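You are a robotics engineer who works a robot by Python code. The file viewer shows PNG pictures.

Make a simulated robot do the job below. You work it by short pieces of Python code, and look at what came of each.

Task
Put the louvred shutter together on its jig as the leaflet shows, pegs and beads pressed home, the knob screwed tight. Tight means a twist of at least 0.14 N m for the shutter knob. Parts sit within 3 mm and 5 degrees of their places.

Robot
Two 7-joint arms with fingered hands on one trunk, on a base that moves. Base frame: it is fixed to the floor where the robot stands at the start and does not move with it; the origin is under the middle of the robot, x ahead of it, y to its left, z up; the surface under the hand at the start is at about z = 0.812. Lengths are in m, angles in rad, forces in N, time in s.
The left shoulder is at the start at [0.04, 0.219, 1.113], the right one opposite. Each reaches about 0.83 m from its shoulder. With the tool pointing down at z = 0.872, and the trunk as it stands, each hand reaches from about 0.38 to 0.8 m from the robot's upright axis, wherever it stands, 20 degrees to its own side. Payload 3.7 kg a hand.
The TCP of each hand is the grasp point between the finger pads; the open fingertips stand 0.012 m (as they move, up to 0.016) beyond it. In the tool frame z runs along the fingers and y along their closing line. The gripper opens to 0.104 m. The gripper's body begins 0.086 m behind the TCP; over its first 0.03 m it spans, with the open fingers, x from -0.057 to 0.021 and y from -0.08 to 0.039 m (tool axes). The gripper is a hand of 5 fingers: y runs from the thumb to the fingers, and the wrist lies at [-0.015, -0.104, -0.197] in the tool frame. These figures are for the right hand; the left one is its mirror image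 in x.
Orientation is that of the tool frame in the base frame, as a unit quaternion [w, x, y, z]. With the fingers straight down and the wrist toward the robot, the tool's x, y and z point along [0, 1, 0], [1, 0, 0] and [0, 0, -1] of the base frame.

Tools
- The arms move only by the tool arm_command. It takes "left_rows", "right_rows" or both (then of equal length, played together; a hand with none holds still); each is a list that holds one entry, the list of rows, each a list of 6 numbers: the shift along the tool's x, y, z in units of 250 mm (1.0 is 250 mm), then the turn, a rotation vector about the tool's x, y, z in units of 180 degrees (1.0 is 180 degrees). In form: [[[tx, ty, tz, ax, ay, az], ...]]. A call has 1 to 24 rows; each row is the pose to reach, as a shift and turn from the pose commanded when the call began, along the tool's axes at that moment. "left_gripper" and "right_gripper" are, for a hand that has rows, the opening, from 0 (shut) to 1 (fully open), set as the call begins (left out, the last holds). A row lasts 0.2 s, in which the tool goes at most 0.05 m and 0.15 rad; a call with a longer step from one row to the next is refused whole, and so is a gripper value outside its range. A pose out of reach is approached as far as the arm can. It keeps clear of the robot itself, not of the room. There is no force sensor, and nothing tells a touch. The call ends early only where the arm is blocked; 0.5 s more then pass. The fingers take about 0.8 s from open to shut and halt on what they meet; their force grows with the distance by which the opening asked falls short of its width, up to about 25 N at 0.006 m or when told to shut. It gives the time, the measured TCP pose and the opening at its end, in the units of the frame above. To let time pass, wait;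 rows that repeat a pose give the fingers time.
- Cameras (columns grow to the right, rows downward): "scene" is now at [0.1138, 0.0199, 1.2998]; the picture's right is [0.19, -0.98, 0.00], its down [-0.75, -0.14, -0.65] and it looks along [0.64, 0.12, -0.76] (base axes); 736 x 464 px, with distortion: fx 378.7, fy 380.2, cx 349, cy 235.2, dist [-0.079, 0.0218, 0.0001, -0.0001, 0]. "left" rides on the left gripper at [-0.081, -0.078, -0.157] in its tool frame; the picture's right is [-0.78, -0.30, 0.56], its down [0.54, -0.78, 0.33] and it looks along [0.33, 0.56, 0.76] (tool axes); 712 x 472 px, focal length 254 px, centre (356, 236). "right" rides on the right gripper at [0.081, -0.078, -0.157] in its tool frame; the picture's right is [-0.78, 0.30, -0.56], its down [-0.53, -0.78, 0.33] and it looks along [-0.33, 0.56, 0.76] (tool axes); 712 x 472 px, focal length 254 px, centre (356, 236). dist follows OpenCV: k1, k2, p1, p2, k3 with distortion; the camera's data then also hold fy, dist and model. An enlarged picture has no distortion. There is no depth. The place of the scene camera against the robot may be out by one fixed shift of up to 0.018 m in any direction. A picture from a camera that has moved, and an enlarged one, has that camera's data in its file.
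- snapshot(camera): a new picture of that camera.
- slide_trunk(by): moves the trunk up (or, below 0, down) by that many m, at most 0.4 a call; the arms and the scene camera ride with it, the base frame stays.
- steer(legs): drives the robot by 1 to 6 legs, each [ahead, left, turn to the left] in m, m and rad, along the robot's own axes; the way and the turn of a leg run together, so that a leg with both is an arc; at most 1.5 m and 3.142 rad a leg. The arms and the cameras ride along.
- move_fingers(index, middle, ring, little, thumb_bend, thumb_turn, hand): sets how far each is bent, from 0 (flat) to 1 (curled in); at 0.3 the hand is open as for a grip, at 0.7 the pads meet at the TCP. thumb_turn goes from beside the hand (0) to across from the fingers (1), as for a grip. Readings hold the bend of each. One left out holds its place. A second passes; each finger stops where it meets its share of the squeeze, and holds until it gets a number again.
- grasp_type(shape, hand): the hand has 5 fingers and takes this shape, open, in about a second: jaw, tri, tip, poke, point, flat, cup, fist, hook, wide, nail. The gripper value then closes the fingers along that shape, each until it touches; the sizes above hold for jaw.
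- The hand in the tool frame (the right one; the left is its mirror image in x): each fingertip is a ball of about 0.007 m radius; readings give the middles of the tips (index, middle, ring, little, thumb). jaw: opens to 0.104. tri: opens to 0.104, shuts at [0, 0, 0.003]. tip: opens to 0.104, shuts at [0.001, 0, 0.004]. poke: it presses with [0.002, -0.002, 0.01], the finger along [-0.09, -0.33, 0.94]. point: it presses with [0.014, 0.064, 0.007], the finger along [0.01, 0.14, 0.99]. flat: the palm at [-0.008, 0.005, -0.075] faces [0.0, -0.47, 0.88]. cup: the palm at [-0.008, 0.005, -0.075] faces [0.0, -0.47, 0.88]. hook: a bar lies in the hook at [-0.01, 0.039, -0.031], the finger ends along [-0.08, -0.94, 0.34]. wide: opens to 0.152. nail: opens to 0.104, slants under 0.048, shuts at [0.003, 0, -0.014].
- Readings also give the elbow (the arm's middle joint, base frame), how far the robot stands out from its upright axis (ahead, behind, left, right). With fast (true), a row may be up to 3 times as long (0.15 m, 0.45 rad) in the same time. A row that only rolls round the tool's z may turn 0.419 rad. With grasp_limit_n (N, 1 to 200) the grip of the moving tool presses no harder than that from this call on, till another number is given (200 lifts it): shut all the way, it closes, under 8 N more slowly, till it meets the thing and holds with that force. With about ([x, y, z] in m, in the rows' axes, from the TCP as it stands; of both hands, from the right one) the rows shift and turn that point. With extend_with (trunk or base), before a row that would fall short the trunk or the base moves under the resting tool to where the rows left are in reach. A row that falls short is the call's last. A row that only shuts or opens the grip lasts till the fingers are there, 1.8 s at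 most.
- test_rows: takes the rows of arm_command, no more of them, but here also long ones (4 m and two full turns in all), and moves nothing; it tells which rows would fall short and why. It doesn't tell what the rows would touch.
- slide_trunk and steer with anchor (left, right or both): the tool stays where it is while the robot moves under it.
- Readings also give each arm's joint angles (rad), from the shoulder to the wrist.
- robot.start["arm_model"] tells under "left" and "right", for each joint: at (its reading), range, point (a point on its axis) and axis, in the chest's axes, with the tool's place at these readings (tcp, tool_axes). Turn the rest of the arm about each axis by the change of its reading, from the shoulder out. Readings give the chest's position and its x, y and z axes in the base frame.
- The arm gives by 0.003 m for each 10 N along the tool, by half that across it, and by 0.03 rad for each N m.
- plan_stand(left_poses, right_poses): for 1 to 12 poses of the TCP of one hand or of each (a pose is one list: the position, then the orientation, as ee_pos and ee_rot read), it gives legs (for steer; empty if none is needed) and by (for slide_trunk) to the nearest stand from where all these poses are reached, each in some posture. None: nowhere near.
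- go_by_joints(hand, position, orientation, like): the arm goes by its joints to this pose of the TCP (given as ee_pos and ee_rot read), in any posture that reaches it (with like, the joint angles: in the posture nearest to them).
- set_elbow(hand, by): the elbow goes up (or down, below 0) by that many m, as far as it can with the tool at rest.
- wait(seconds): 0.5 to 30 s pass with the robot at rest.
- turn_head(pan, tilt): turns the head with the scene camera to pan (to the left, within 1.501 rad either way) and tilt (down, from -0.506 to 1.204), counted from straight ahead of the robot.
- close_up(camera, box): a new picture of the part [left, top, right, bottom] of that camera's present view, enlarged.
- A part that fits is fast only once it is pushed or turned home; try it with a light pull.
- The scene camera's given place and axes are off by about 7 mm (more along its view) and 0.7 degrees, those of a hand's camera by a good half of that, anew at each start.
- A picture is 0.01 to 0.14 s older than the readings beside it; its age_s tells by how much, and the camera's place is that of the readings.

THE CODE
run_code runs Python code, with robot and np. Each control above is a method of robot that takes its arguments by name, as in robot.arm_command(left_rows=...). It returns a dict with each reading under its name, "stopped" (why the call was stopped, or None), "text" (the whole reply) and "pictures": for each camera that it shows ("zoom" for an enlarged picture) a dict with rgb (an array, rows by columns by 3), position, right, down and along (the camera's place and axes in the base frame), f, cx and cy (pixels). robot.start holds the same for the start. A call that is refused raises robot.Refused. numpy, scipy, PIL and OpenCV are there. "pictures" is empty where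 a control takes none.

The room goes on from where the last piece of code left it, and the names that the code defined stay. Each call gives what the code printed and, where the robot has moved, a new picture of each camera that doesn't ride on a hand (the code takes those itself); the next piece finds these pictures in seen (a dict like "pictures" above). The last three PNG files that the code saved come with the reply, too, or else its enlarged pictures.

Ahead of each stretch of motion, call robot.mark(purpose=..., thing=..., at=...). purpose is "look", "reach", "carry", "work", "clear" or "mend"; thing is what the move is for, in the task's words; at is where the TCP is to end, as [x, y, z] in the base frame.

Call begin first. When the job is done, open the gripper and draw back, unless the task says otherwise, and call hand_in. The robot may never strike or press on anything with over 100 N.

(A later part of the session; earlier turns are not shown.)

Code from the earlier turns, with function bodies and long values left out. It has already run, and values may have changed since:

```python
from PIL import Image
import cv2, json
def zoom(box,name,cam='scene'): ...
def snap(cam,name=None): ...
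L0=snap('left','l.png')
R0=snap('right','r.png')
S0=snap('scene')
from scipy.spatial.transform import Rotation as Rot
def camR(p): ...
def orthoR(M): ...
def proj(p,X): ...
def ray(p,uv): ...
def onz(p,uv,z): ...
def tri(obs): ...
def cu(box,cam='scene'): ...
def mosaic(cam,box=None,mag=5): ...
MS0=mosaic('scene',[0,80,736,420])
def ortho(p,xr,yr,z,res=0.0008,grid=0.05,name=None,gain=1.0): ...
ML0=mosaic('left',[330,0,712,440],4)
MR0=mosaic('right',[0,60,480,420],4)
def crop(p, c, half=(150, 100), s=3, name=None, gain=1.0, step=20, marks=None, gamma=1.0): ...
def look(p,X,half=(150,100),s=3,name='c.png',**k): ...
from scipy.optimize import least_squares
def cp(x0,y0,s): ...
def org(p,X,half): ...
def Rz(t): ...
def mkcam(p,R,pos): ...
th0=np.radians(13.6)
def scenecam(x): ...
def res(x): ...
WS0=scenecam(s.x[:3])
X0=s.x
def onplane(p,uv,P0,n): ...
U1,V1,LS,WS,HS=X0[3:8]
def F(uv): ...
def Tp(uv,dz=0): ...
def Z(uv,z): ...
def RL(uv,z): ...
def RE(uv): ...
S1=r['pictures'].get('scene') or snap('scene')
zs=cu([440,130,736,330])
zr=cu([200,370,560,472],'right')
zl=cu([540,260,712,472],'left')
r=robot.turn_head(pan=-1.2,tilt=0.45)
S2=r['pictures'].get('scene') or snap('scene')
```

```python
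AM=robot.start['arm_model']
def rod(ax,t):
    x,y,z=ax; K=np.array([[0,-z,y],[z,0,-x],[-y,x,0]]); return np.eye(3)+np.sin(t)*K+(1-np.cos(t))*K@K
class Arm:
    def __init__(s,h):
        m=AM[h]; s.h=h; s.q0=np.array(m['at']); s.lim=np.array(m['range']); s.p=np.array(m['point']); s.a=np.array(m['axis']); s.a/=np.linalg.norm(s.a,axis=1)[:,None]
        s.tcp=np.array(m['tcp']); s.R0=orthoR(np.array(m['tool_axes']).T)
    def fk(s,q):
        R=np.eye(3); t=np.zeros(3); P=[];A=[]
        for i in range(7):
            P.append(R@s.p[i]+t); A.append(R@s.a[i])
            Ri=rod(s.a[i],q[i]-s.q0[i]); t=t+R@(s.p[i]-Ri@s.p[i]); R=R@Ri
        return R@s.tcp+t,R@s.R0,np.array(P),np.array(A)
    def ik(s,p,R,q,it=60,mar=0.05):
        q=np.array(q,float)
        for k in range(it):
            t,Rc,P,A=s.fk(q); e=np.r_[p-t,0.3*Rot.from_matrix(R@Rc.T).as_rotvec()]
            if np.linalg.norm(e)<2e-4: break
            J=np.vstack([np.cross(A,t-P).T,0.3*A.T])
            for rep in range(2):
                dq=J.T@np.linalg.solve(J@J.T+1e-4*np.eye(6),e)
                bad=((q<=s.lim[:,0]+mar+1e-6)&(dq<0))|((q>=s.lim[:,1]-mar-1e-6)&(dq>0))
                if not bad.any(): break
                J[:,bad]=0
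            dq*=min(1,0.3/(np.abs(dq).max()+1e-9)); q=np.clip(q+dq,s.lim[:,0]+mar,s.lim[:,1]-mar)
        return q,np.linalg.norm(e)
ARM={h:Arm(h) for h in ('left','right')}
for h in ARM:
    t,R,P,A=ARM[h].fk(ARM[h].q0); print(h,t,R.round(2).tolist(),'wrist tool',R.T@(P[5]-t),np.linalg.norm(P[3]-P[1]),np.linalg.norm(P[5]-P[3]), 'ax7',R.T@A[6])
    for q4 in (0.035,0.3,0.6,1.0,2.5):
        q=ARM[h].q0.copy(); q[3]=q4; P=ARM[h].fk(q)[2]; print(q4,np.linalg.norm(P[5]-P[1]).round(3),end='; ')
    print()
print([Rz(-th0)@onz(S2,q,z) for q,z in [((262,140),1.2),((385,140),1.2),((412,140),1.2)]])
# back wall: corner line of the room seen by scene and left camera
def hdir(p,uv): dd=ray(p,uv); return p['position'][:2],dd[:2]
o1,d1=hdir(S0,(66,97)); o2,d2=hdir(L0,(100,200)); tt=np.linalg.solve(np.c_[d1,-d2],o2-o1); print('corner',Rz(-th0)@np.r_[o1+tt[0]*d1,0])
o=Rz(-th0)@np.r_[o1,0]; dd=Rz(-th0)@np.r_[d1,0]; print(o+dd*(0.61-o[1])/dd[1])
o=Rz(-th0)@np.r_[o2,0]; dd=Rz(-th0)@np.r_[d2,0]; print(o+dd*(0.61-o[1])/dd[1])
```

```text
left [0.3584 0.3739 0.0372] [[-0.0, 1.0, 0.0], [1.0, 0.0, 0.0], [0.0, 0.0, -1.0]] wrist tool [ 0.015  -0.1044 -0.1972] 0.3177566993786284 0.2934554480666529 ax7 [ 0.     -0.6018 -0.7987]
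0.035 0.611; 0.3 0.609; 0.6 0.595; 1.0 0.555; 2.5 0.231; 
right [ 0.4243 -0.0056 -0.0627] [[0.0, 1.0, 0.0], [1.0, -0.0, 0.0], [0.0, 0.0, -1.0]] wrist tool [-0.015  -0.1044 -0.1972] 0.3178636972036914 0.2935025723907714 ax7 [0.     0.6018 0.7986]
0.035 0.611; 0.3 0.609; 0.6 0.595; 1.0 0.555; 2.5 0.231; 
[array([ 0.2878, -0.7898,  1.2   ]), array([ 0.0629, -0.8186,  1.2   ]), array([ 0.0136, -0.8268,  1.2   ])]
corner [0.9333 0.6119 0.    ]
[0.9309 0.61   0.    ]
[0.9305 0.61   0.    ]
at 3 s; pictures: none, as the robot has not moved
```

```python
src=r'''
def TT(p=(0,0,0),R=None):
    T=np.eye(4); T[:3,3]=p
    if R is not None: T[:3,:3]=R
    return T
def inv(T): return np.linalg.inv(T)
def ap(T,X): return np.asarray(X,float)@T[:3,:3].T+T[:3,3]
def Rx(t): return rod((1,0,0),t)
def Ry(t): return rod((0,1,0),t)
def dT(x): return TT(x[:3],Rot.from_rotvec(x[3:6]).as_matrix())
def vec(T): return np.r_[T[:3,3],Rot.from_matrix(T[:3,:3]).as_rotvec()]
def fmt(T):
    v=vec(T); return 'mm %s deg %s'%((v[:3]*1000).round(2),np.degrees(v[3:]).round(2))
def camT(p): return TT(p['position'],orthoR(camR(p)).T)
def setT(p,T): return mkcam(p,T[:3,:3].T,T[:3,3])
class Model:
    def __init__(s): s.P=[];s.D=[];s.boxes=[];s.segs=[]
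    def seg(s,a,b,st=0.003,mar=0.0008):
        a=np.array(a,float);b=np.array(b,float);L=np.linalg.norm(b-a);d=(b-a)/L; n=max(int((L-2*mar)/st),1)
        for t in (np.arange(n)+0.5)/n: s.P.append(a+d*(mar+t*(L-2*mar))); s.D.append(d)
        s.segs.append(np.array([a,b]))
    def poly(s,pts,close=False,**k):
        for i in range(len(pts)-1+close): s.seg(pts[i],pts[(i+1)%len(pts)],**k)
    def circ(s,c,r,n=16):
        for t in np.arange(n)*2*np.pi/n: s.P.append(np.array(c)+r*np.array([np.cos(t),np.sin(t),0])); s.D.append(np.array([-np.sin(t),np.cos(t),0]))
    def box(s,lo,hi,edges=True,skip=None,**k):
        s.boxes.append((np.array(lo,float),np.array(hi,float)))
        if not edges: return
        for ax in range(3):
            o=[i for i in range(3) if i!=ax]
            for i in (0,1):
                for j in (0,1):
                    if skip and skip(ax,i,j): continue
                    a=np.zeros(3); a[o[0]]=(lo,hi)[i][o[0]]; a[o[1]]=(lo,hi)[j][o[1]]; b=a.copy(); a[ax]=lo[ax]; b[ax]=hi[ax]; s.seg(a,b,**k)
    def done(s): s.P=np.array(s.P); s.D=np.array(s.D); return s
def hidden(C,X,occ,eps=0.0004):
    hid=np.zeros(len(X),bool)
    for m,T in occ:
        Ti=inv(T); c=ap(Ti,C); d=ap(Ti,X)-c; d=np.where(np.abs(d)<1e-9,1e-9,d)
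        for lo,hi in m.boxes:
            t1=(lo+eps-c)/d; t2=(hi-eps-c)/d; tn=np.minimum(t1,t2).max(1); tf=np.maximum(t1,t2).min(1)
            hid|=(tn<tf)&(tn<1)&(tf>0)
    return hid
def prep(p):
    if 'fl' not in p:
        im=p['rgb'].astype(np.float32); p['fl']=cv2.GaussianBlur(np.sqrt(im)*16,(0,0),0.8)
        r,g,b=[cv2.blur(im[...,i],(5,5)) for i in range(3)]
        bad=((g>r*1.02)&(g>b*1.25))|(r+g+b<6)
        p['bad']=cv2.dilate(bad.astype(np.uint8),np.ones((9,9),np.uint8))
    return p
def findedges(p,X,D,rad,thr=2.0):
    prep(p); H,W=p['fl'].shape[:2]
    uv=proj(p,X); t=proj(p,X+D*1e-4)-uv; tl=np.linalg.norm(t,axis=1); t/=tl[:,None]+1e-12; n=np.c_[-t[:,1],t[:,0]]
    z=(X-p['position'])@p['along']
    ok=(z>0.03)&(uv[:,0]>rad+3)&(uv[:,0]<W-rad-3)&(uv[:,1]>rad+3)&(uv[:,1]<H-rad-3)&(tl>0.25*1e-4*p['f']/np.abs(z))
    ok[ok]&=p['bad'][uv[ok,1].astype(int),uv[ok,0].astype(int)]==0
    ss=np.arange(-rad-1,rad+1.01,0.5); prof=0
    for k in (-2,-1,0,1,2):
        G=(uv[:,None]+n[:,None]*ss[None,:,None]+t[:,None]*k-0.5).clip(-1e4,1e4).astype(np.float32)
        prof=prof+cv2.remap(p['fl'],G[...,0],G[...,1],cv2.INTER_LINEAR)/5
    g=np.linalg.norm(prof[:,2:]-prof[:,:-2],axis=2); sm=ss[1:-1]
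    pk=np.zeros_like(g,bool); pk[:,1:-1]=(g[:,1:-1]>=g[:,2:])&(g[:,1:-1]>g[:,:-2])
    sc=np.where(pk,np.minimum(g,12)*np.exp(-0.5*(sm/(0.7*rad))**2)+0.01*g,0); i=sc.argmax(1).clip(1,len(sm)-2); I=np.arange(len(X))
    a,b,c=g[I,i-1],g[I,i],g[I,i+1]; off=sm[i]+0.5*(0.5*(a-c)/(a-2*b+c-1e-9)).clip(-1,1)
    ok&=(b>thr)&pk[I,i]
    return ok,uv+n*off[:,None],n,np.minimum(b/8,1)
def efit(fun,x0,sig,rads=(3e-3,2e-3,1.2e-3,0.8e-3,0.6e-3),verbose=True,prior0=None):
    # fun(x)-> list of (cam, [(model,T)...], occluders); radii in m
    x=np.array(x0,float); sig=np.array(sig,float); xp=x.copy() if prior0 is None else np.array(prior0,float)
    for rad in rads:
        obs=[]
        for cam,ms,occ in fun(x):
            for m,T in ms:
                X=ap(T,m.P); D=m.D@T[:3,:3].T; dist=np.median(np.abs((X-cam['position'])@cam['along'])); rp=max(rad*cam['f']/max(dist,0.15),2.0)
                ok,q,n,w=findedges(cam,X,D,rp); ok&=~hidden(cam['position'],X,occ)
                obs.append((ok,q[ok],n[ok],w[ok],max(rp/4,0.6)))
        def rs(y):
            out=[];k=0
            for cam,ms,occ in fun(y):
                for m,T in ms:
                    ok,q,n,w,sc=obs[k];k+=1
                    out.append(((proj(cam,ap(T,m.P[ok]))-q)*n).sum(1)/sc)
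            return np.concatenate(out)
        w=np.concatenate([o[3] for o in obs])
        for it in range(5):
            r=rs(x); J=np.stack([(rs(x+np.eye(len(x))[i]*1e-6)-r)/1e-6 for i in range(len(x))],1)
            ww=w/(1+r**2)**1.5; Hh=J.T@(J*ww[:,None])*0.2+np.diag(1/sig**2)
            x=x-np.linalg.solve(Hh,J.T@(ww*r)*0.2+(x-xp)/sig**2)
    r=rs(x); cov=np.linalg.inv(Hh)
    if verbose:
        k=0;o=[]
        for ob in obs:
            n=len(ob[1]); rr=r[k:k+n]*ob[4]; k+=n; o.append('%d/%d(%.2f)'%((np.abs(rr)<1.2).sum(),n,np.median(np.abs(rr)) if n else 0))
        print(' fit',' '.join(o),'sd',(np.sqrt(np.diag(cov))*1000).round(2))
    return x,cov
def overlay(cam,ms,occ,name,centre=None,half=None,s=1,gain=1.3):
    H,W=cam['rgb'].shape[:2]
    if centre is None: c=(W/2,H/2); half=(W//2,H//2); s=min(1500/W,1100/H)
    else: c=proj(cam,centre)
    im=crop(cam,c,half,s,gain=gain,step=0 if centre is None else 20); x0,y0=int(c[0]-half[0]),int(c[1]-half[1])
    for k,(m,T) in enumerate(ms):
        X=ap(T,m.P); v=~hidden(cam['position'],X,occ)&((X-cam['position'])@cam['along']>0.03)
        for q in (proj(cam,X[v])-[x0,y0])*s-0.5:
            if abs(q).max()<5000: cv2.circle(im,(int(q[0]*16),int(q[1]*16)),16,[(0,255,0),(0,255,255),(255,255,0),(255,0,255)][k%4],-1,cv2.LINE_AA,4)
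    Image.fromarray(im).save(name)
'''
exec(src); open('lib1.py','w').write(src)
mm=1e-3
def stile_model(mirror=False,L=397.4*mm,w=50.4*mm,H=34*mm,pitch=26.5*mm,g0=134.6*mm):
    m=Model(); sx=-1 if mirror else 1
    P=lambda u,v,z:(sx*u,v,z)
    m.box((min(0,sx*w),-L/2,0),(max(0,sx*w),L/2,H),skip=lambda ax,i,j: ax==1 and j==1 and i==(1 if mirror else 0))
    for sg in (1,-1):
        m.poly([P(0,sg*155.8*mm,10.7*mm),P(0,sg*191.1*mm,10.7*mm),P(0,sg*191.1*mm,23.3*mm),P(0,sg*155.8*mm,23.3*mm)],True,st=0.002)
        m.circ(P(17.3*mm,sg*173.5*mm,H),5.2*mm)
    last=L/2
    for k in range(10):
        o=g0-k*pitch
        m.poly([P(0,o-20.3*mm,32*mm),P(0,o,2.8*mm),P(0,o-9.4*mm,2.8*mm),P(0,o-29.8*mm,32*mm)],st=0.003)
        m.poly([P(0,o-20.3*mm,H),P(9.3*mm,o-20.3*mm,H),P(9.3*mm,o-30*mm,H)],st=0.002)
        m.seg(P(0,last,H),P(0,o-20.3*mm,H)); last=o-32.5*mm
    m.seg(P(0,last,H),P(0,-L/2,H))
    return m.done()
ST1=stile_model(); ST2=stile_model(True)
def rail_model(L=152.3*mm,w=50.2*mm,H=34*mm,tl=35*mm,tw=34.8*mm,tt=12*mm):
    m=Model(); m.box((-L/2,-w/2,0),(L/2,w/2,H))
    for sg in (1,-1):
        lo,hi=sorted((sg*L/2,sg*(L/2+tl-2*mm)))
        m.box((lo,-tw/2,H/2-tt/2),(hi,tw/2,H/2+tt/2),skip=lambda ax,i,j: ax!=0,st=0.002)
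        m.circ((sg*(L/2+17.3*mm),0,H/2+tt/2),5.2*mm)
    return m.done()
RAIL=rail_model()
OW=np.array([U1,V1,0.812]); TZ=-0.012
WS=setT(MS0,TT(-OW)@camT(WS0))
T_st2=TT([X0[9]-U1,X0[10]-V1,TZ],Rz(X0[11]+np.pi/2)); T_rA=TT([X0[12]-U1,X0[13]-V1,TZ],Rz(X0[14]))
PB=Model(); PB.box((-X0[21]/2,-X0[20]/2,0),(X0[21]/2,X0[20]/2,X0[22])); PB.done(); T_pb=TT([X0[17]-U1,X0[18]-V1,TZ])
I4=np.eye(4)
ms=[(ST1,I4),(ST2,T_st2),(RAIL,T_rA),(PB,T_pb)]
def f(x): return [(setT(WS,camT(WS)@dT(x[:6])),[(ST1,I4),(ST2,T_st2@dT([x[6],x[7],0,0,0,x[8]])),(RAIL,T_rA@dT([x[9],x[10],0,0,0,x[11]])),(PB,T_pb@dT([x[12],x[13],0,0,0,x[14]]))],ms)]
prep(WS); x,cov=efit(f,np.zeros(15),[0.01]*15,rads=(1.5e-3,1e-3,0.7e-3)); print(x*1000)
WS,ms,_=f(x)[0]; T_st2,T_rA,T_pb=ms[1][1],ms[2][1],ms[3][1]
overlay(WS,ms,ms,'c1.png',[0,0.12,0.02],(300,130),2.5); overlay(WS,ms,ms,'c2.png',[0.05,-0.4,0.02],(480,420),1.4)
```

```text
fit 695/735(0.41) 804/839(0.38) 301/315(0.28) 239/246(0.58) sd [0.47 0.37 0.28 0.55 0.64 0.26 0.24 0.16 0.68 0.17 0.17 0.93 0.18 0.2  1.18]
[ 1.5546  0.9323  1.2196  1.4213 -1.7019 -0.3731  1.05   -0.5427  0.6191  0.1753  0.7324  1.4    -0.1833 -0.5474 -0.3568]
at 3 s; pictures: c1.png, c2.png
```

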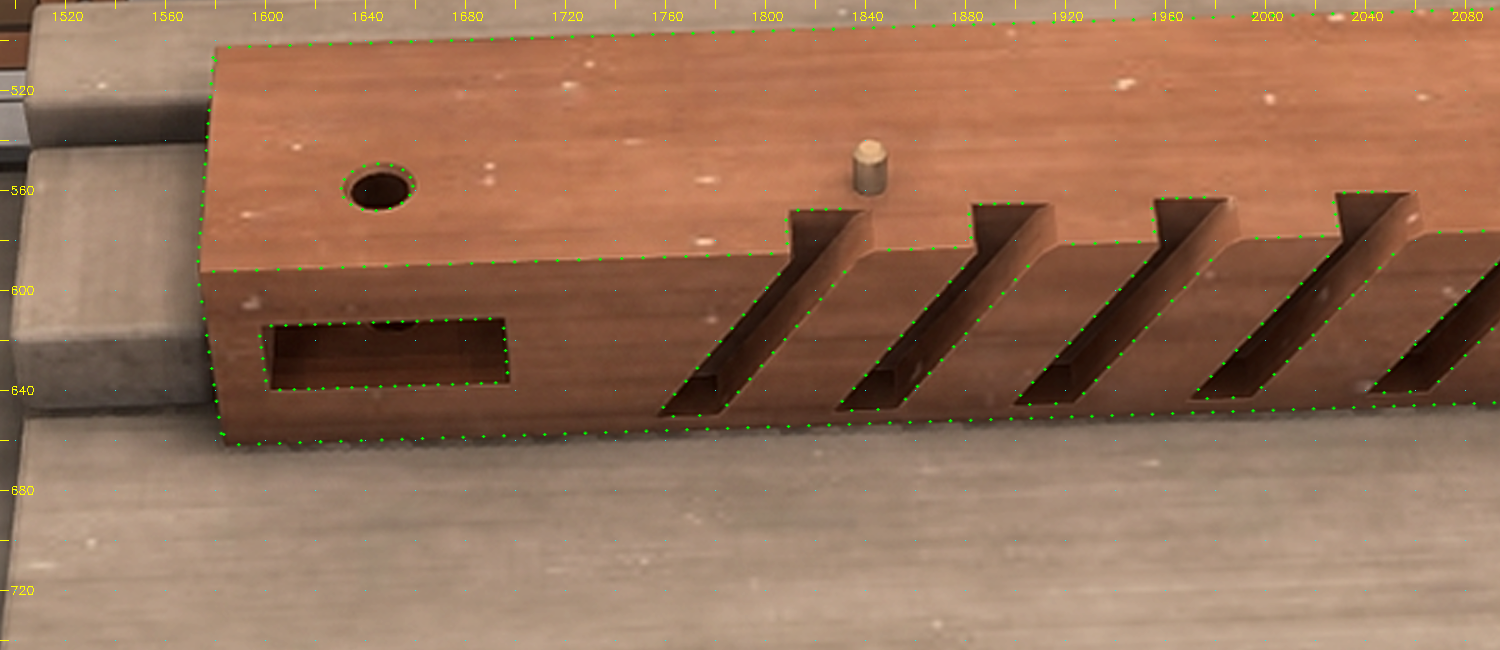

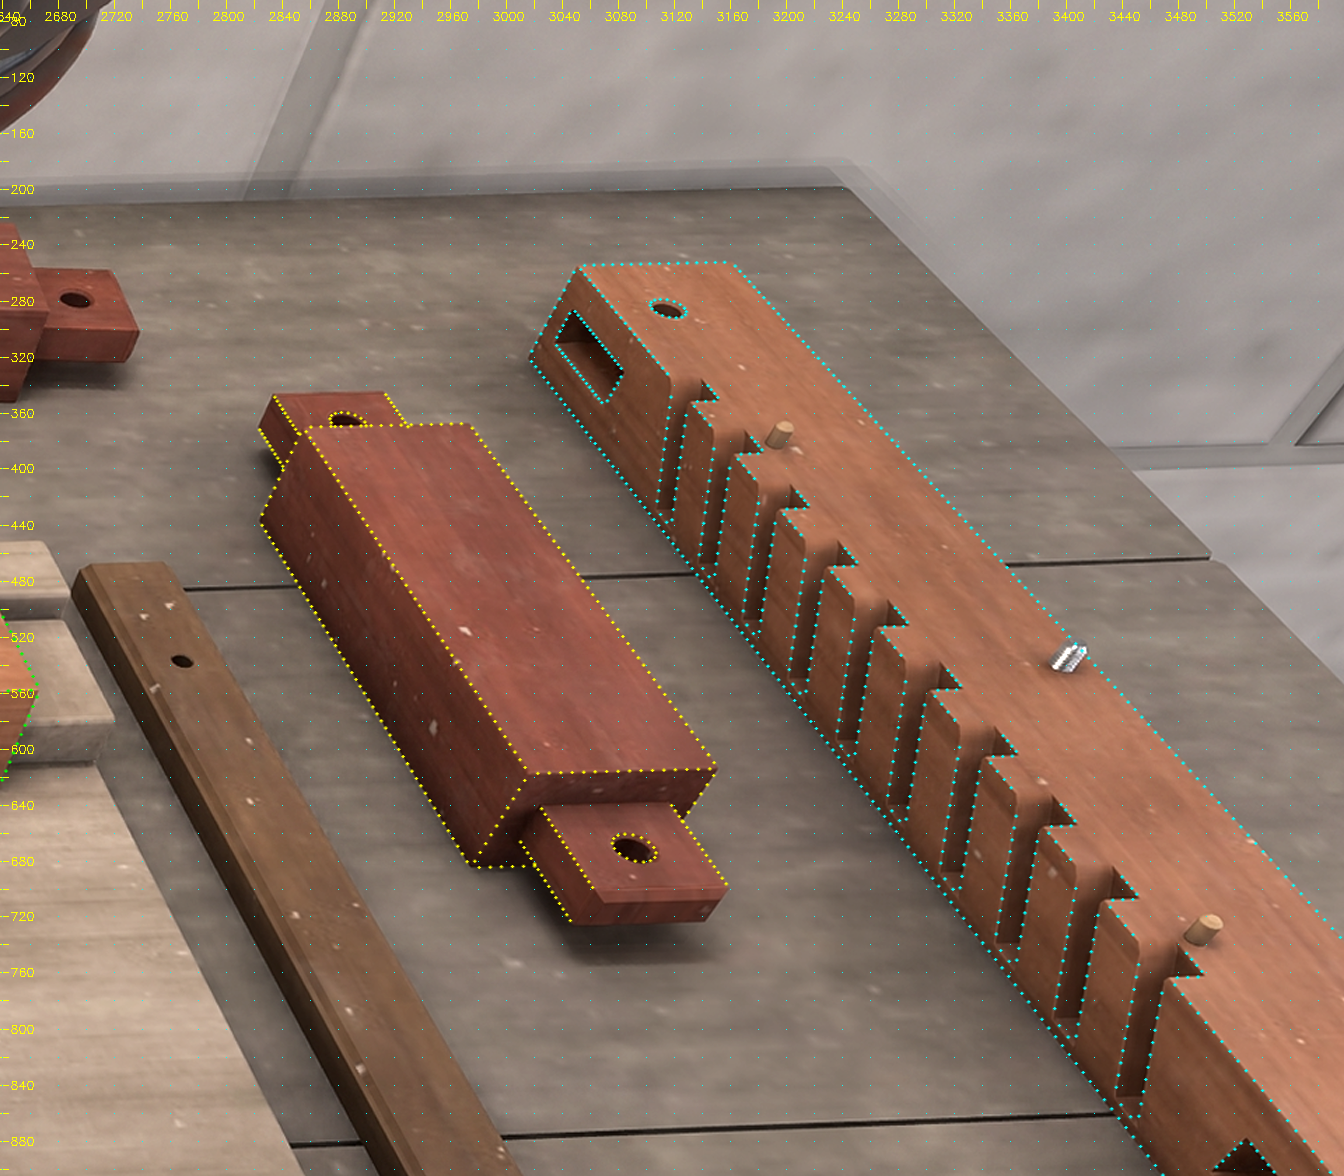

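```python
def jig_model(uf,vl,vr,s1,s2):
    m=Model(); m.boxes.append((np.array([uf,vr,TZ]),np.array([0.075,vl,0.])))
    m.seg((uf,vl,-0.0003),(0,vl,-0.0003),st=0.006); m.seg((uf,vr,-0.0003),(0,vr,-0.0003),st=0.006); m.seg((uf,vr,-0.0003),(uf,vl,-0.0003),st=0.006)
    m.boxes.append((np.array([0.0504,vr,0]),np.array([0.075,vl,0.026])))
    m.boxes.append((np.array([0.003,0.1987,0]),np.array([0.0504,vl,0.014]))); m.boxes.append((np.array([0.003,vr,0]),np.array([0.0504,-0.1987,0.014])))
    return m.done()
for nm,q in dict(FL=(262.5,356),FR=(584.5,338.5),BL=(276,198),BR=(521,190)).items():
    uv=proj(MS0,onz(S0,q,0.8)); print(nm,onz(WS,uv,0))
def f(x): return [(WS,[(jig_model(-0.302+x[0],0.228+x[1],-0.228+x[2],0,0),I4)],[])]
def jig_fixed(x):
    m=jig_model(-0.302,0.228,-0.228,0,0); P=m.P.copy()
    a=np.abs(m.D[:,1])>0.5; P[a,0]+=x[0]; P[~a&(m.P[:,1]>0),1]+=x[1]; P[~a&(m.P[:,1]<0),1]+=x[2]; m.P=P; return m
m=jig_fixed([0,0,0]); ok,q,n,w=findedges(WS,m.P,m.D,12); Q=onz(WS,q,-0.0003)
a=np.abs(m.D[:,1])>0.5
print('front',Q[ok&a][::6,0]); print('left',Q[ok&~a&(m.P[:,1]>0)][::4,1]); print('right',Q[ok&~a&(m.P[:,1]<0)][::4,1])
look(WS,[-0.3,0.228,0],(120,80),4,'c1.png',gain=1.3)
look(WS,[-0.08,0.45,0],(440,120),1.7,'c2.png',gain=1.5);
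```

```text
FL [-0.3002  0.2266  0.    ]
FR [-0.3012 -0.2248 -0.    ]
BL [0.0076 0.2309 0.    ]
BR [ 0.0087 -0.2409  0.    ]
front [-0.3012 -0.3012 -0.3012 -0.3005 -0.3012 -0.3011 -0.3013 -0.3012 -0.3013 -0.3012 -0.3012 -0.3011 -0.3012]
left [0.2287 0.2286 0.2286 0.2286 0.2285 0.2285 0.2285 0.2286 0.2285 0.2285 0.2285 0.2286 0.2286]
right [-0.2275 -0.2277 -0.2276 -0.2276 -0.2277 -0.2277 -0.2277 -0.2278 -0.2278 -0.2279 -0.2278 -0.2279 -0.2279]
at 3 s; pictures: c1.png, c2.png
```

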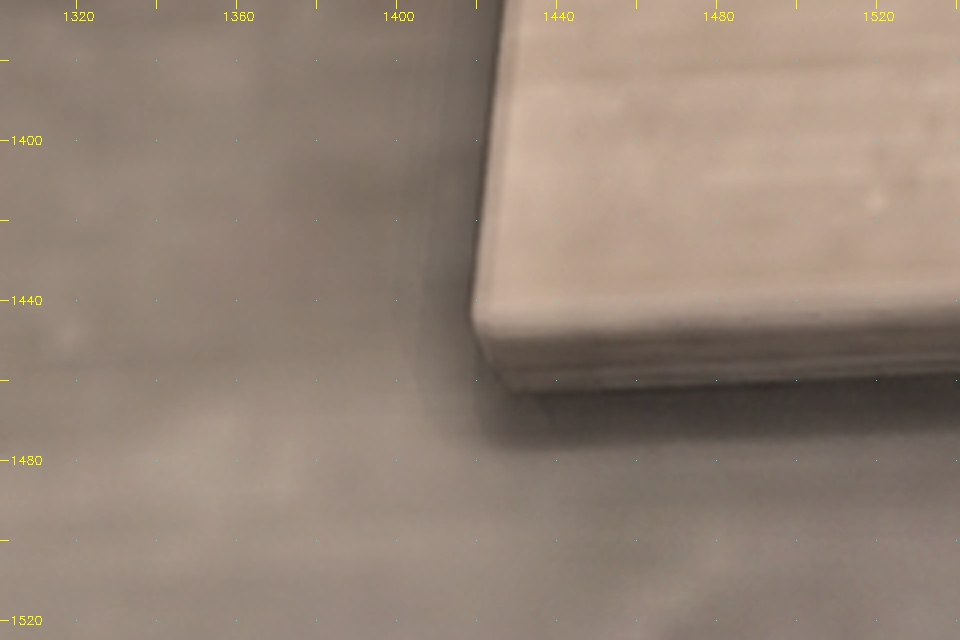

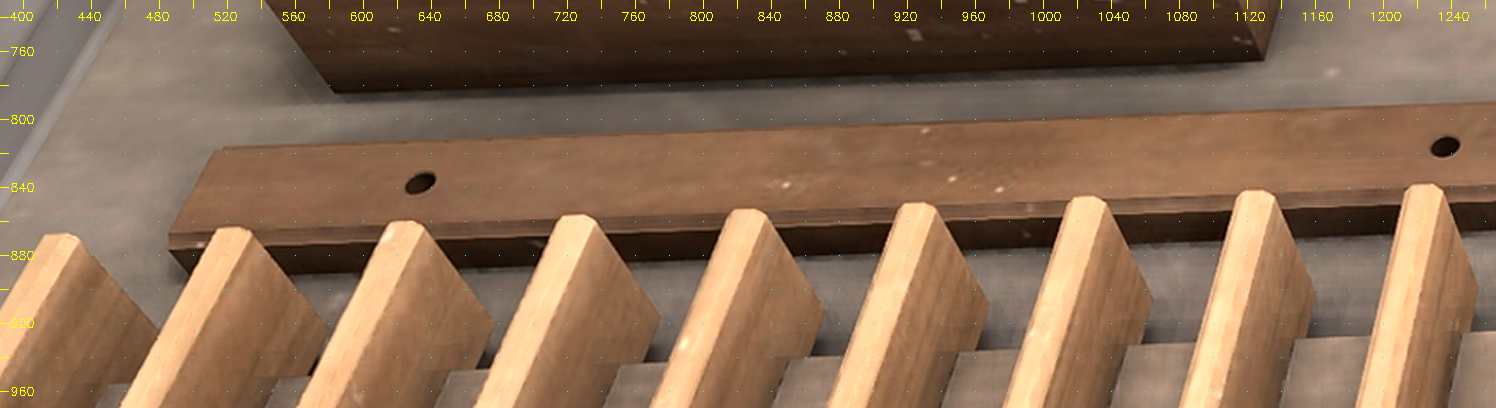

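```python
JIG=jig_model(-0.3012,0.2285,-0.2277,0,0)
T_BW0=TT([0,0,0],Rz(th0))@TT(OW)   # first guess: W in base
def toW(p,T_BW): return setT(p,inv(T_BW)@camT(p))
def opix(cam,xr1,yr1,res,z,X,Y): return proj(cam,[xr1-Y*res,yr1-X*res,z])
def pnp(cam,pts,uvs):
    s=least_squares(lambda x:(proj(setT(cam,camT(cam)@dT(x)),pts)-uvs).ravel(),np.zeros(6)); print('pnp',np.abs(s.fun).max()); return setT(cam,camT(cam)@dT(s.x))
oL=lambda X,Y: opix(ML0,0.95,0.6,0.0008,0.812,X,Y); oR=lambda X,Y: opix(MR0,0.95,0.6,0.0008,0.812,X,Y)
pbc=lambda a,b,c: ap(T_pb,[a*X0[21]/2,b*X0[20]/2,c*X0[22]])
WL=pnp(toW(ML0,T_BW0),[[0.0173,0.1735,0.034],[0.0173,-0.1735,0.034],[-0.3012,0.2285,0],[0,0.1987,0],pbc(-1,-1,0),pbc(1,1,1)],[oL(514,392),oL(958,284),oL(531,819),oL(481,449),oL(294,544),oL(36,538)])
WR=pnp(toW(MR0,T_BW0),[[0.0173,0.1735,0.034],[-0.3012,-0.2277,0],[-0.3012,0.2285,0],[0,0.1987,0],pbc(-1,-1,0)],[oR(491,393),oR(1082,684),oR(535,821),oR(478,451),oR(304,547)])
T_rB=TT([0.8546-U1,-0.3295-V1,TZ],Rz(np.radians(90-6)))
def f(x):
    st=[(ST1,I4),(JIG,I4),(PB,T_pb@dT([x[18],x[19],0,0,0,x[20]]))]; rb=(RAIL,T_rB@dT([x[21],x[22],0,0,0,x[23]])); o=[(ST2,T_st2@dT([x[24],x[25],0,0,0,x[26]])),(RAIL,T_rA@dT([x[27],x[28],0,0,0,x[29]]))]
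    al=st+[rb]+o
    return [(setT(WS,camT(WS)@dT(x[:6])),al,al),(setT(WL,camT(WL)@dT(x[6:12])),st+[rb],al),(setT(WR,camT(WR)@dT(x[12:18])),st+[rb],al)]
prep(WL);prep(WR)
x,cov=efit(f,np.zeros(30),[0.01]*30,rads=(3e-3,2e-3,1.5e-3,1e-3,0.7e-3)); print(x*1000)
o=f(x); WS,WL,WR=[k[0] for k in o]; al=o[0][1]; T_pb,T_rB,T_st2,T_rA=[k[1] for k in al[2:]]
overlay(WL,o[1][1],al,'c1.png'); overlay(WR,o[2][1],al,'c2.png'); overlay(WS,al,al,'c3.png',T_rB[:3,3],(300,130),2.5)
for a_,b_ in ((MS0,WS),(ML0,WL),(MR0,WR)): print(fmt(camT(a_)@inv(camT(b_))), 'cam in W',b_['position'], 'given',ap(inv(T_BW0),a_['position']))
```

```text
pnp 2.4585593672970845
pnp 2.7399107254537967
 fit 695/737(0.42) 171/172(0.16) 239/246(0.60) 171/193(0.30) 818/848(0.37) 300/314(0.24) 768/783(0.31) 26/51(1.20) 246/252(0.27) 162/166(0.19) 676/759(0.44) 94/125(0.25) 24/58(1.50) 283/296(0.20) sd [0.22 0.19 0.1  0.28 0.3  0.13 0.49 0.32 0.34 0.55 0.95 0.23 0.22 0.34 0.1  0.63 0.42 0.44 0.09 0.09 0.77 0.13 0.14 1.18 0.14 0.1  0.4  0.14 0.1  0.77]
[  0.331    0.0475   0.0227   0.0575  -0.4683  -0.0902   7.6114   5.8518   0.4047  11.7118 -12.4045  -2.9507  -0.5627   0.8891  -0.3421   3.9837   2.8245
  -1.161   -0.0474   0.0511  -0.059    1.1484  -0.2057   4.5166   0.2091  -0.056    0.1784   0.0116   0.1605   0.2598]
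mm [636.12  23.09 805.47] deg [ 0.02  0.89 13.78] cam in W [-0.5156  0.1223  0.4862] given [-0.5155  0.1242  0.4878]
mm [640.39  23.05 806.49] deg [ 0.42 -0.29 13.89] cam in W [-0.2764  0.3538  0.4981] given [-0.2842  0.3525  0.4933]
mm [639.3   25.52 808.2 ] deg [-0.01 -0.27 14.04] cam in W [-0.2671  0.1239  0.398 ] given [-0.2734  0.1282  0.3929]
at 3 s; pictures: c1.png, c2.png, c3.png
```

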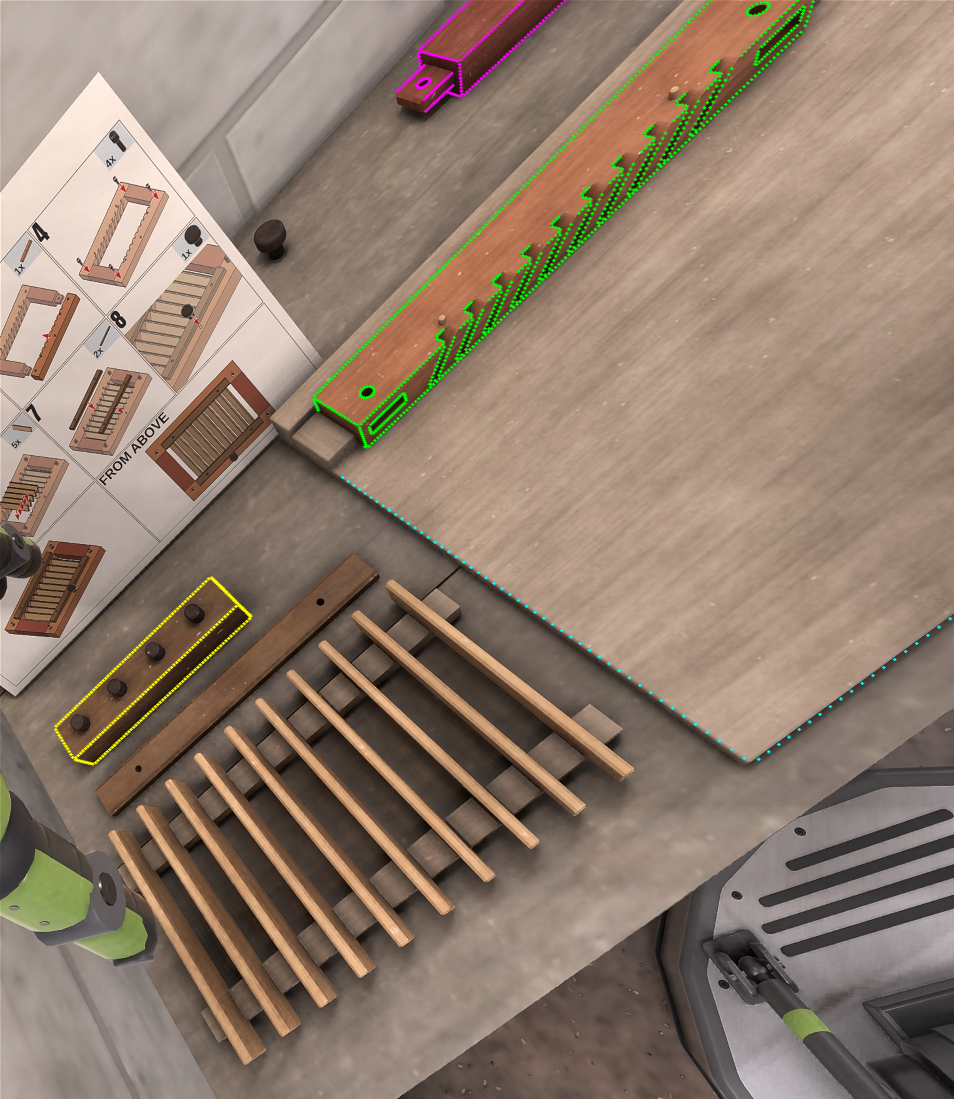

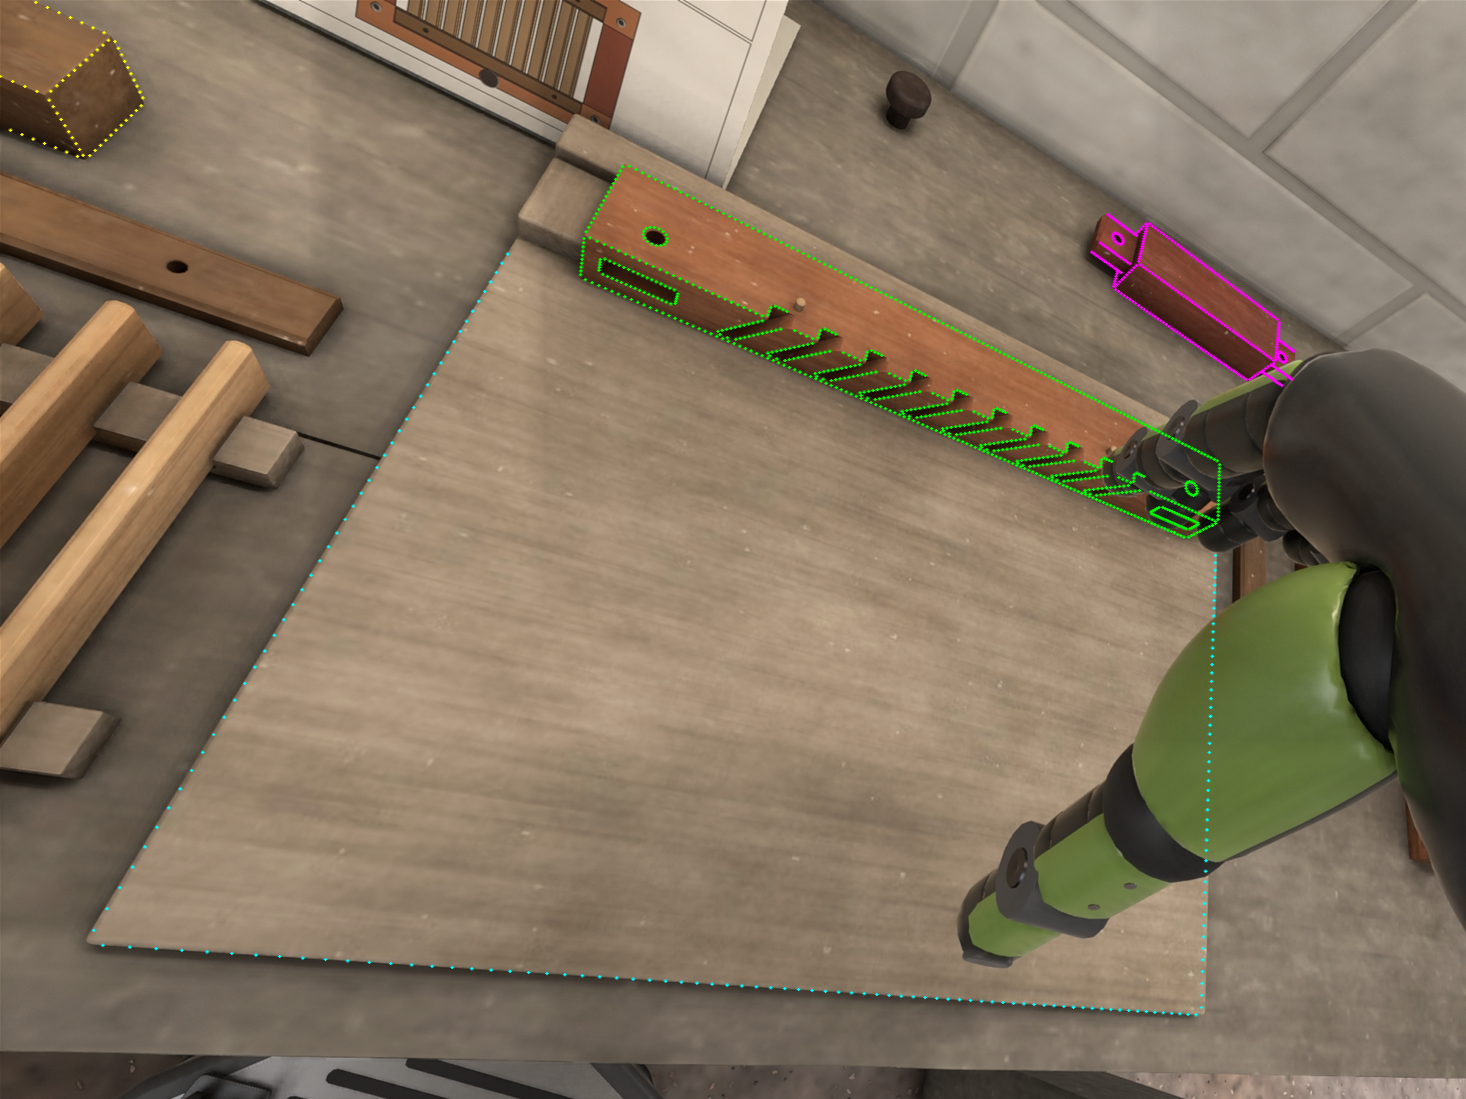

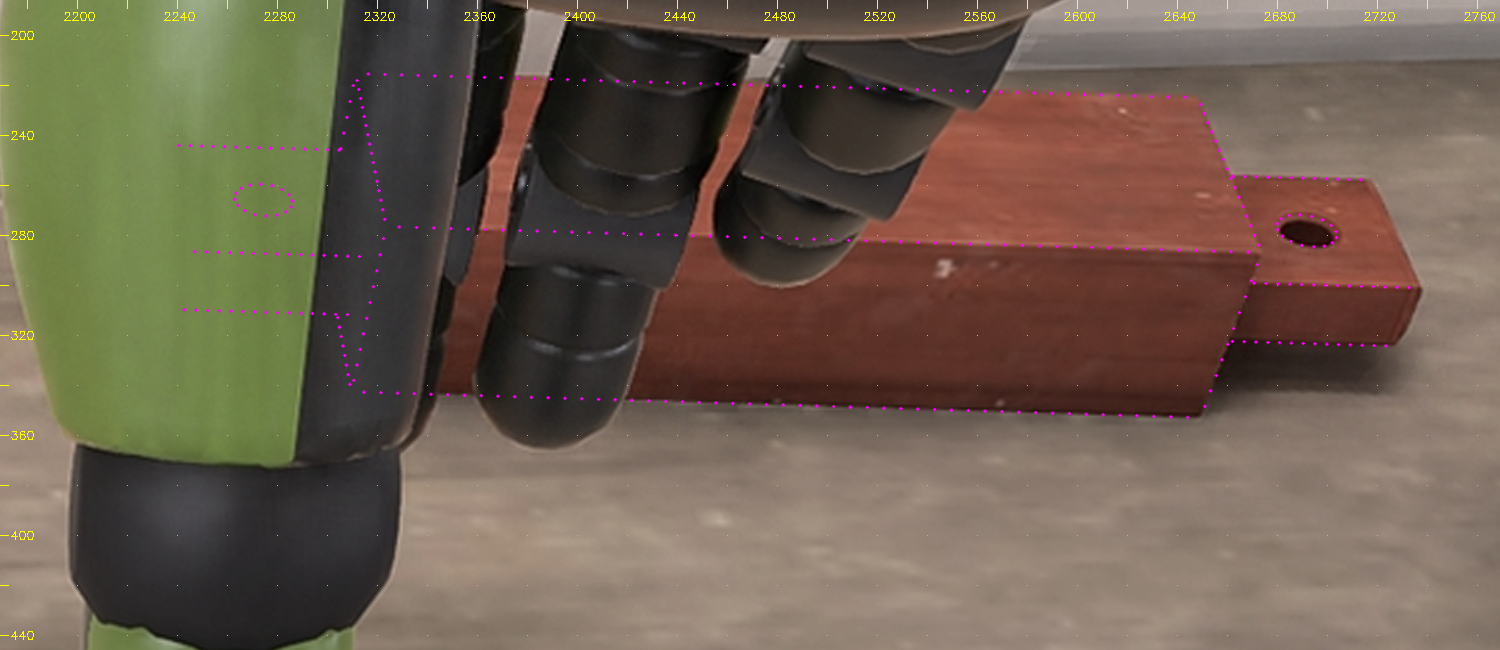

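```python
SC=0.991
def scm(m,s): m.P=m.P*s; m.boxes=[(a*s,b*s) for a,b in m.boxes]; return m
def scT(T,s): T=T.copy(); T[:3,3]*=s; return T
for m_ in (ST1,ST2,RAIL,JIG,PB): scm(m_,SC)
T_pb,T_rB,T_st2,T_rA=[scT(T,SC) for T in (T_pb,T_rB,T_st2,T_rA)]; TZ*=SC
WS,WL,WR=[setT(c_,scT(camT(c_),SC)) for c_ in (WS,WL,WR)]
for a_,b_ in ((MS0,WS),(ML0,WL),(MR0,WR)): print(fmt(camT(a_)@inv(camT(b_))))
for n,T in dict(pb=T_pb,rB=T_rB,rA=T_rA,st2=T_st2).items(): print(n,fmt(T))
T_BW=TT([0.6367,0.026,0.8115],Rz(np.radians(13.95)))
print('robot in W',ap(inv(T_BW),[0,0,0]))
for z in (0.1,0.25):
    print(z,[onz(L0,q,z)[:2] for q in [(596,378),(604,412),(640,460),(612,352),(680,308)]],[onz(R0,q,z)[:2] for q in [(225,460),(216,425),(200,410)]])
print('post in W',ap(inv(T_BW),[0.325,-0.505,0]),ap(inv(T_BW),[0.216,-0.536,0]))
def Rtool(psi,rx=0,ry=0):
    # tool pointing down, y at yaw psi (deg) from +u; then turned about own x, y (deg)
    return Rz(np.radians(psi))@np.array([[0,1,0],[1,0,0],[0,0,-1.]])@Rx(np.radians(rx))@Ry(np.radians(ry))
def reach(h,T_W,stand,dz=0,q=None):
    Tc=TT([stand[0],stand[1],1.1116+dz-0.8115],Rz(stand[2] if len(stand)>2 else 0)); T=inv(Tc)@T_W; A=ARM[h]
    w=ap(T,[0.015 if h=='left' else -0.015,-0.1044,-0.1972]); dist=np.linalg.norm(w-A.p[1])
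    q,e=A.ik(T[:3,3],T[:3,:3],A.q0 if q is None else q,it=150); el=ap(Tc,A.fk(q)[2][3])
    return dist,e,q,el
st=(-0.51,-0.04)
for n,T in [('railA',TT([0.051,-0.346,0.015],Rtool(89))),('railB',TT([0.222,-0.196,0.015],Rtool(-6))),('railB up',TT([0.21,-0.196,0.08],Rtool(-6))),('mortL',TT([-0.12,0.172,0.03],Rtool(90))),('mortR',TT([-0.12,-0.172,0.03],Rtool(90))),('st2',TT([0.011,-0.468,0.012],Rtool(90))),('st2 pre',TT([-0.22,0,0.025],Rtool(0)))]:
    print(n,*reach('right',T,st))
```

```text
mm [631.42  23.07 809.91] deg [ 0.02  0.89 13.78]
mm [637.19  25.51 810.98] deg [ 0.42 -0.29 13.89]
mm [636.69  26.01 811.77] deg [-0.01 -0.27 14.04]
pb mm [-15.33 453.96 -11.89] deg [ 0.    0.   -0.02]
rB mm [ 222.08 -194.96  -11.89] deg [ 0.    0.   84.26]
rA mm [  50.4  -345.96  -11.89] deg [ 0.    0.   -0.61]
st2 mm [  10.26 -441.77  -11.89] deg [ 0.    0.   89.61]
robot in W [-0.6242  0.1283 -0.8115]
0.1 [array([0.1555, 0.2133]), array([0.0717, 0.2535]), array([-0.0459,  0.2503]), array([0.2055, 0.1288]), array([ 0.2531, -0.0927])] [array([ 0.1145, -0.2538]), array([ 0.191 , -0.1754]), array([ 0.2155, -0.1057])]
0.25 [array([0.1716, 0.2236]), array([0.0983, 0.2588]), array([-0.0048,  0.256 ]), array([0.2154, 0.1496]), array([ 0.2571, -0.0443])] [array([ 0.1462, -0.2084]), array([ 0.2124, -0.1407]), array([ 0.2335, -0.0804])]
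post in W [-0.4305 -0.4402 -0.8115] [-0.5438 -0.444  -0.8115]
railA 0.5746867494268301 0.21251888253385423 [ 1.8991  0.8791 -2.5156  1.8333 -2.2664  0.1226 -2.952 ] [-0.2659 -0.498   0.3529]
railB 0.5974073983713661 4.494258408716288e-05 [ 1.4277  0.167  -1.5967  0.5609 -1.9912  0.8806 -2.4745] [-0.1582 -0.2939  0.255 ]
railB up 0.5793908041526508 3.741068597338916e-05 [ 1.5321  0.2695 -1.5778  0.782  -2.0061  1.024  -2.3972] [-0.1602 -0.3262  0.2883]
mortL 0.4973584321191308 0.057660323225967106 [ 1.7617 -0.0603 -2.013   1.4882 -1.5454  0.4762 -2.952 ] [-0.1597 -0.2239  0.3522]
mortR 0.37366376597149475 0.07476900280894856 [ 2.054   0.6707 -2.5156  2.2089 -1.9602  0.2308 -2.952 ] [-0.2371 -0.4492  0.4047]
st2 0.5936293540585742 0.09142530081246236 [ 1.3067  0.6532 -2.5156  0.0849 -2.8123 -1.7293 -2.2006] [-0.2252 -0.4444  0.217 ]
st2 pre 0.29690424382281905 0.00013298802723192308 [ 1.5462  0.0099 -1.8654  2.2616 -2.2673  1.7886 -0.8665] [-0.1539 -0.245   0.287 ]
at 3 s; pictures: none, as the robot has not moved
```

```python
src=r'''
def wrap(a): return (a+np.pi)%(2*np.pi)-np.pi
def sub1(a,p,q):
    p=p-a*(a@p); q=q-a*(a@q); return np.arctan2(a@np.cross(p,q),p@q)
def sph3(a1,a2,a3,R):
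    # rod(a1,t1)rod(a2,t2)rod(a3,t3)=R
    q=R@a3; c=a1@a2; al=(c*(a2@a3)-a1@q)/(c*c-1); be=(c*(a1@q)-a2@a3)/(c*c-1); n=np.cross(a1,a2); g2=(1-al*al-be*be-2*al*be*c)/(n@n)
    out=[]
    if g2<0: return out
    for g in (np.sqrt(g2),-np.sqrt(g2)):
        z=al*a1+be*a2+g*n; t2=sub1(a2,a3,z); t1=sub1(a1,z,q); R3=(rod(a1,t1)@rod(a2,t2)).T@R; p=np.cross(a3,a2); out.append(np.array([t1,t2,sub1(a3,p,R3@p)]))
    return out
def frame(a,b):
    a=a/np.linalg.norm(a); b=b-a*(a@b); b/=np.linalg.norm(b); return np.c_[a,b,np.cross(a,b)]
def aik(h,T,sw):
    # T tool in chest axes; sw swivel in rad: 0 elbow down, pi/2 elbow outward, pi elbow up
    A=ARM[h]; S=A.p[1]; E=A.p[3]; W0=A.p[5]; Rd=T[:3,:3]@A.R0.T; W=T[:3,3]+Rd@(W0-A.tcp); D=np.linalg.norm(W-S)
    if not hasattr(A,'tab'):
        qs=np.linspace(0.17,2.513,120); A.tab=(np.array([np.linalg.norm(E+rod(A.a[3],q-A.q0[3])@(W0-E)-S) for q in qs]),qs)
    if D>A.tab[0].max() or D<A.tab[0].min(): return []
    q4=np.interp(-D,-A.tab[0],A.tab[1]); R4=rod(A.a[3],q4-A.q0[3]); W1=E+R4@(W0-E)
    d=(W-S)/D; F=frame(d,np.array([0,0,-1.])); out_=F[:,2]*(1 if h=='left' else -1)
    bend=np.cross(W1-S,A.a[3]); bend*=np.sign(bend@(ARM_B[h]@np.r_[W1-S]))
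    Rs=frame(d,np.cos(sw)*F[:,1]+np.sin(sw)*out_)@frame(W1-S,bend).T
    res=[]
    for t in sph3(*A.a[:3],Rs):
        q=A.q0[:3]+t; q=np.where(q>np.pi,q-2*np.pi,np.where(q<-np.pi,q+2*np.pi,q))
        if ((q<A.lim[:3,0])|(q>A.lim[:3,1])).any(): continue
        for t2 in sph3(*A.a[4:],(Rs@R4).T@Rd):
            qq=np.r_[q,q4,wrap(A.q0[4:]+t2)]; mar=np.minimum(qq-A.lim[:,0],A.lim[:,1]-qq).min()
            if mar>0: res.append((qq,mar,S+Rs@(E-S)))
    return res
ARM_B={}
for h_ in ARM:
    A=ARM[h_]; a=A.a[3]; K=-np.array([[0,-a[2],a[1]],[a[2],0,-a[0]],[-a[1],a[0],0]]); ARM_B[h_]=K*np.sign((K@(A.p[5]-A.p[1]))@(A.p[3]-A.p[1]))
def Tchest(stand,dz=0): return TT([stand[0],stand[1],1.1116+dz-0.8115],Rz(stand[2] if len(stand)>2 else 0))
def postures(h,T_W,stand,dz=0,show=True,mar=0.08):
    Tc=Tchest(stand,dz); T=inv(Tc)@T_W; o={'+':[],'-':[]}
    for s in range(-30,181,10):
        for q,m,e in aik(h,T,np.radians(s)):
            if m>mar: o['+' if q[5]>0 else '-'].append((s,q,m,ap(Tc,e)))
    if show:
        for k,v in o.items():
            if v: b=max(v,key=lambda t:t[2]); print('   J6'+k,'sw',v[0][0],'..',v[-1][0],'(%d)'%len(v),'best',b[0],b[1].round(2),'elbow',b[3].round(2))
    return o
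def swivel(h,q):
    t,R,P,_=ARM[h].fk(q); F=frame(P[5]-P[1],np.array([0,0,-1.])); e=P[3]-P[1]; return np.degrees(np.arctan2(e@F[:,2]*(1 if h=='left' else -1),e@F[:,1]))
'''
exec(src); open('lib2.py','w').write(src)
for h_ in ARM:
    sw=swivel(h_,ARM[h_].q0); print(h_,sw,aik(h_,TT(ARM[h_].tcp,ARM[h_].R0),np.radians(sw)))
for n,T in [('railA',TT([0.051,-0.346,0.015],Rtool(89))),('railA -90',TT([0.051,-0.346,0.015],Rtool(-91))),('railB',TT([0.222,-0.196,0.015],Rtool(-6))),('mortL',TT([-0.12,0.172,0.03],Rtool(90))),('mortL-90',TT([-0.12,0.172,0.03],Rtool(-90))),('mortR',TT([-0.12,-0.172,0.03],Rtool(90))),('mortR-90',TT([-0.12,-0.172,0.03],Rtool(-90))),('st2',TT([0.011,-0.468,0.012],Rtool(90))),('st2 pre',TT([-0.22,0,0.025],Rtool(0)))]:
    print(n); postures('right',T,st)
```

```text
left 77.82220405633107 [(array([ 0.2465,  1.8255,  0.4389,  2.0141,  1.7935, -1.4955,  0.54  ]), np.float64(0.4991757075025389), array([0.0349, 0.5219, 0.0914])), (array([ 0.2465,  1.8255,  0.4389,  2.0141, -1.3482,  1.4955, -2.6015]), np.float64(0.40044755136577326), array([0.0349, 0.5219, 0.0914]))]
right 95.6675840986881 [(array([ 1.8846,  0.3522, -1.4348,  1.9752,  1.2898, -1.7066,  1.5829]), np.float64(0.30055028830725483), array([ 0.3277, -0.312 ,  0.097 ])), (array([ 1.8846,  0.3522, -1.4348,  1.9752, -1.8517,  1.7066, -1.5588]), np.float64(0.300542395600095), array([ 0.3277, -0.312 ,  0.097 ]))]
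railA
   J6+ sw 20 .. 130 (12) best 100 [ 1.47  0.73 -1.73  0.83 -0.81  1.33  1.53] elbow [-0.22 -0.46  0.27]
   J6- sw 20 .. 120 (11) best 90 [ 1.38  0.73 -1.5   0.83  2.16 -1.39 -1.57] elbow [-0.23 -0.46  0.25]
railA -90
   J6+ sw -30 .. 130 (8) best 120 [ 1.73  0.47 -2.18  1.26 -1.73  1.57 -0.77] elbow [-0.18 -0.39  0.33]
   J6- sw -30 .. 130 (8) best 120 [ 1.73  0.47 -2.18  1.26  1.41 -1.57  2.37] elbow [-0.18 -0.39  0.33]
railB
   J6+ sw 40 .. 140 (11) best 90 [ 1.43  0.17 -1.59  0.56 -2.    0.88 -2.48] elbow [-0.16 -0.29  0.25]
   J6- sw -30 .. 140 (18) best 60 [ 1.29  0.13 -1.06  0.56  0.71 -1.    0.55] elbow [-0.16 -0.29  0.22]
mortL
   J6+ sw 20 .. 140 (8) best 40 [ 0.94 -0.19 -1.03  1.37 -2.16  1.36  2.8 ] elbow [-0.22 -0.19  0.13]
   J6- sw 20 .. 140 (13) best 80 [ 1.35 -0.07 -1.54  1.37  1.44 -0.93 -0.17] elbow [-0.16 -0.22  0.23]
mortL-90
mortR
   J6+ sw 30 .. 130 (11) best 90 [ 1.36  0.97 -1.56  1.96 -1.33  0.95  2.42] elbow [-0.28 -0.51  0.26]
   J6- sw 30 .. 130 (11) best 60 [ 0.76  0.79 -0.77  1.96  1.52 -1.39 -0.68] elbow [-0.3  -0.48  0.14]
mortR-90
   J6+ sw 110 .. 140 (4) best 120 [ 1.84  0.24 -2.13  1.87 -1.46  1.68 -0.04] elbow [-0.17 -0.32  0.37]
st2
   J6+ sw 30 .. 130 (11) best 110 [ 1.5   0.84 -1.9   0.61 -0.66  1.51  1.22] elbow [-0.25 -0.48  0.28]
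   J6- sw 30 .. 120 (10) best 100 [ 1.42  0.85 -1.67  0.61  2.31 -1.55 -1.88] elbow [-0.25 -0.49  0.27]
st2 pre
   J6+ sw 90 .. 140 (6) best 100 [ 1.59 -0.   -1.89  2.26 -2.24  1.75 -0.84] elbow [-0.15 -0.24  0.3 ]
   J6- sw 90 .. 140 (6) best 100 [ 1.59 -0.   -1.89  2.26  0.9  -1.75  2.3 ] elbow [-0.15 -0.24  0.3 ]
at 3 s; pictures: none, as the robot has not moved
```

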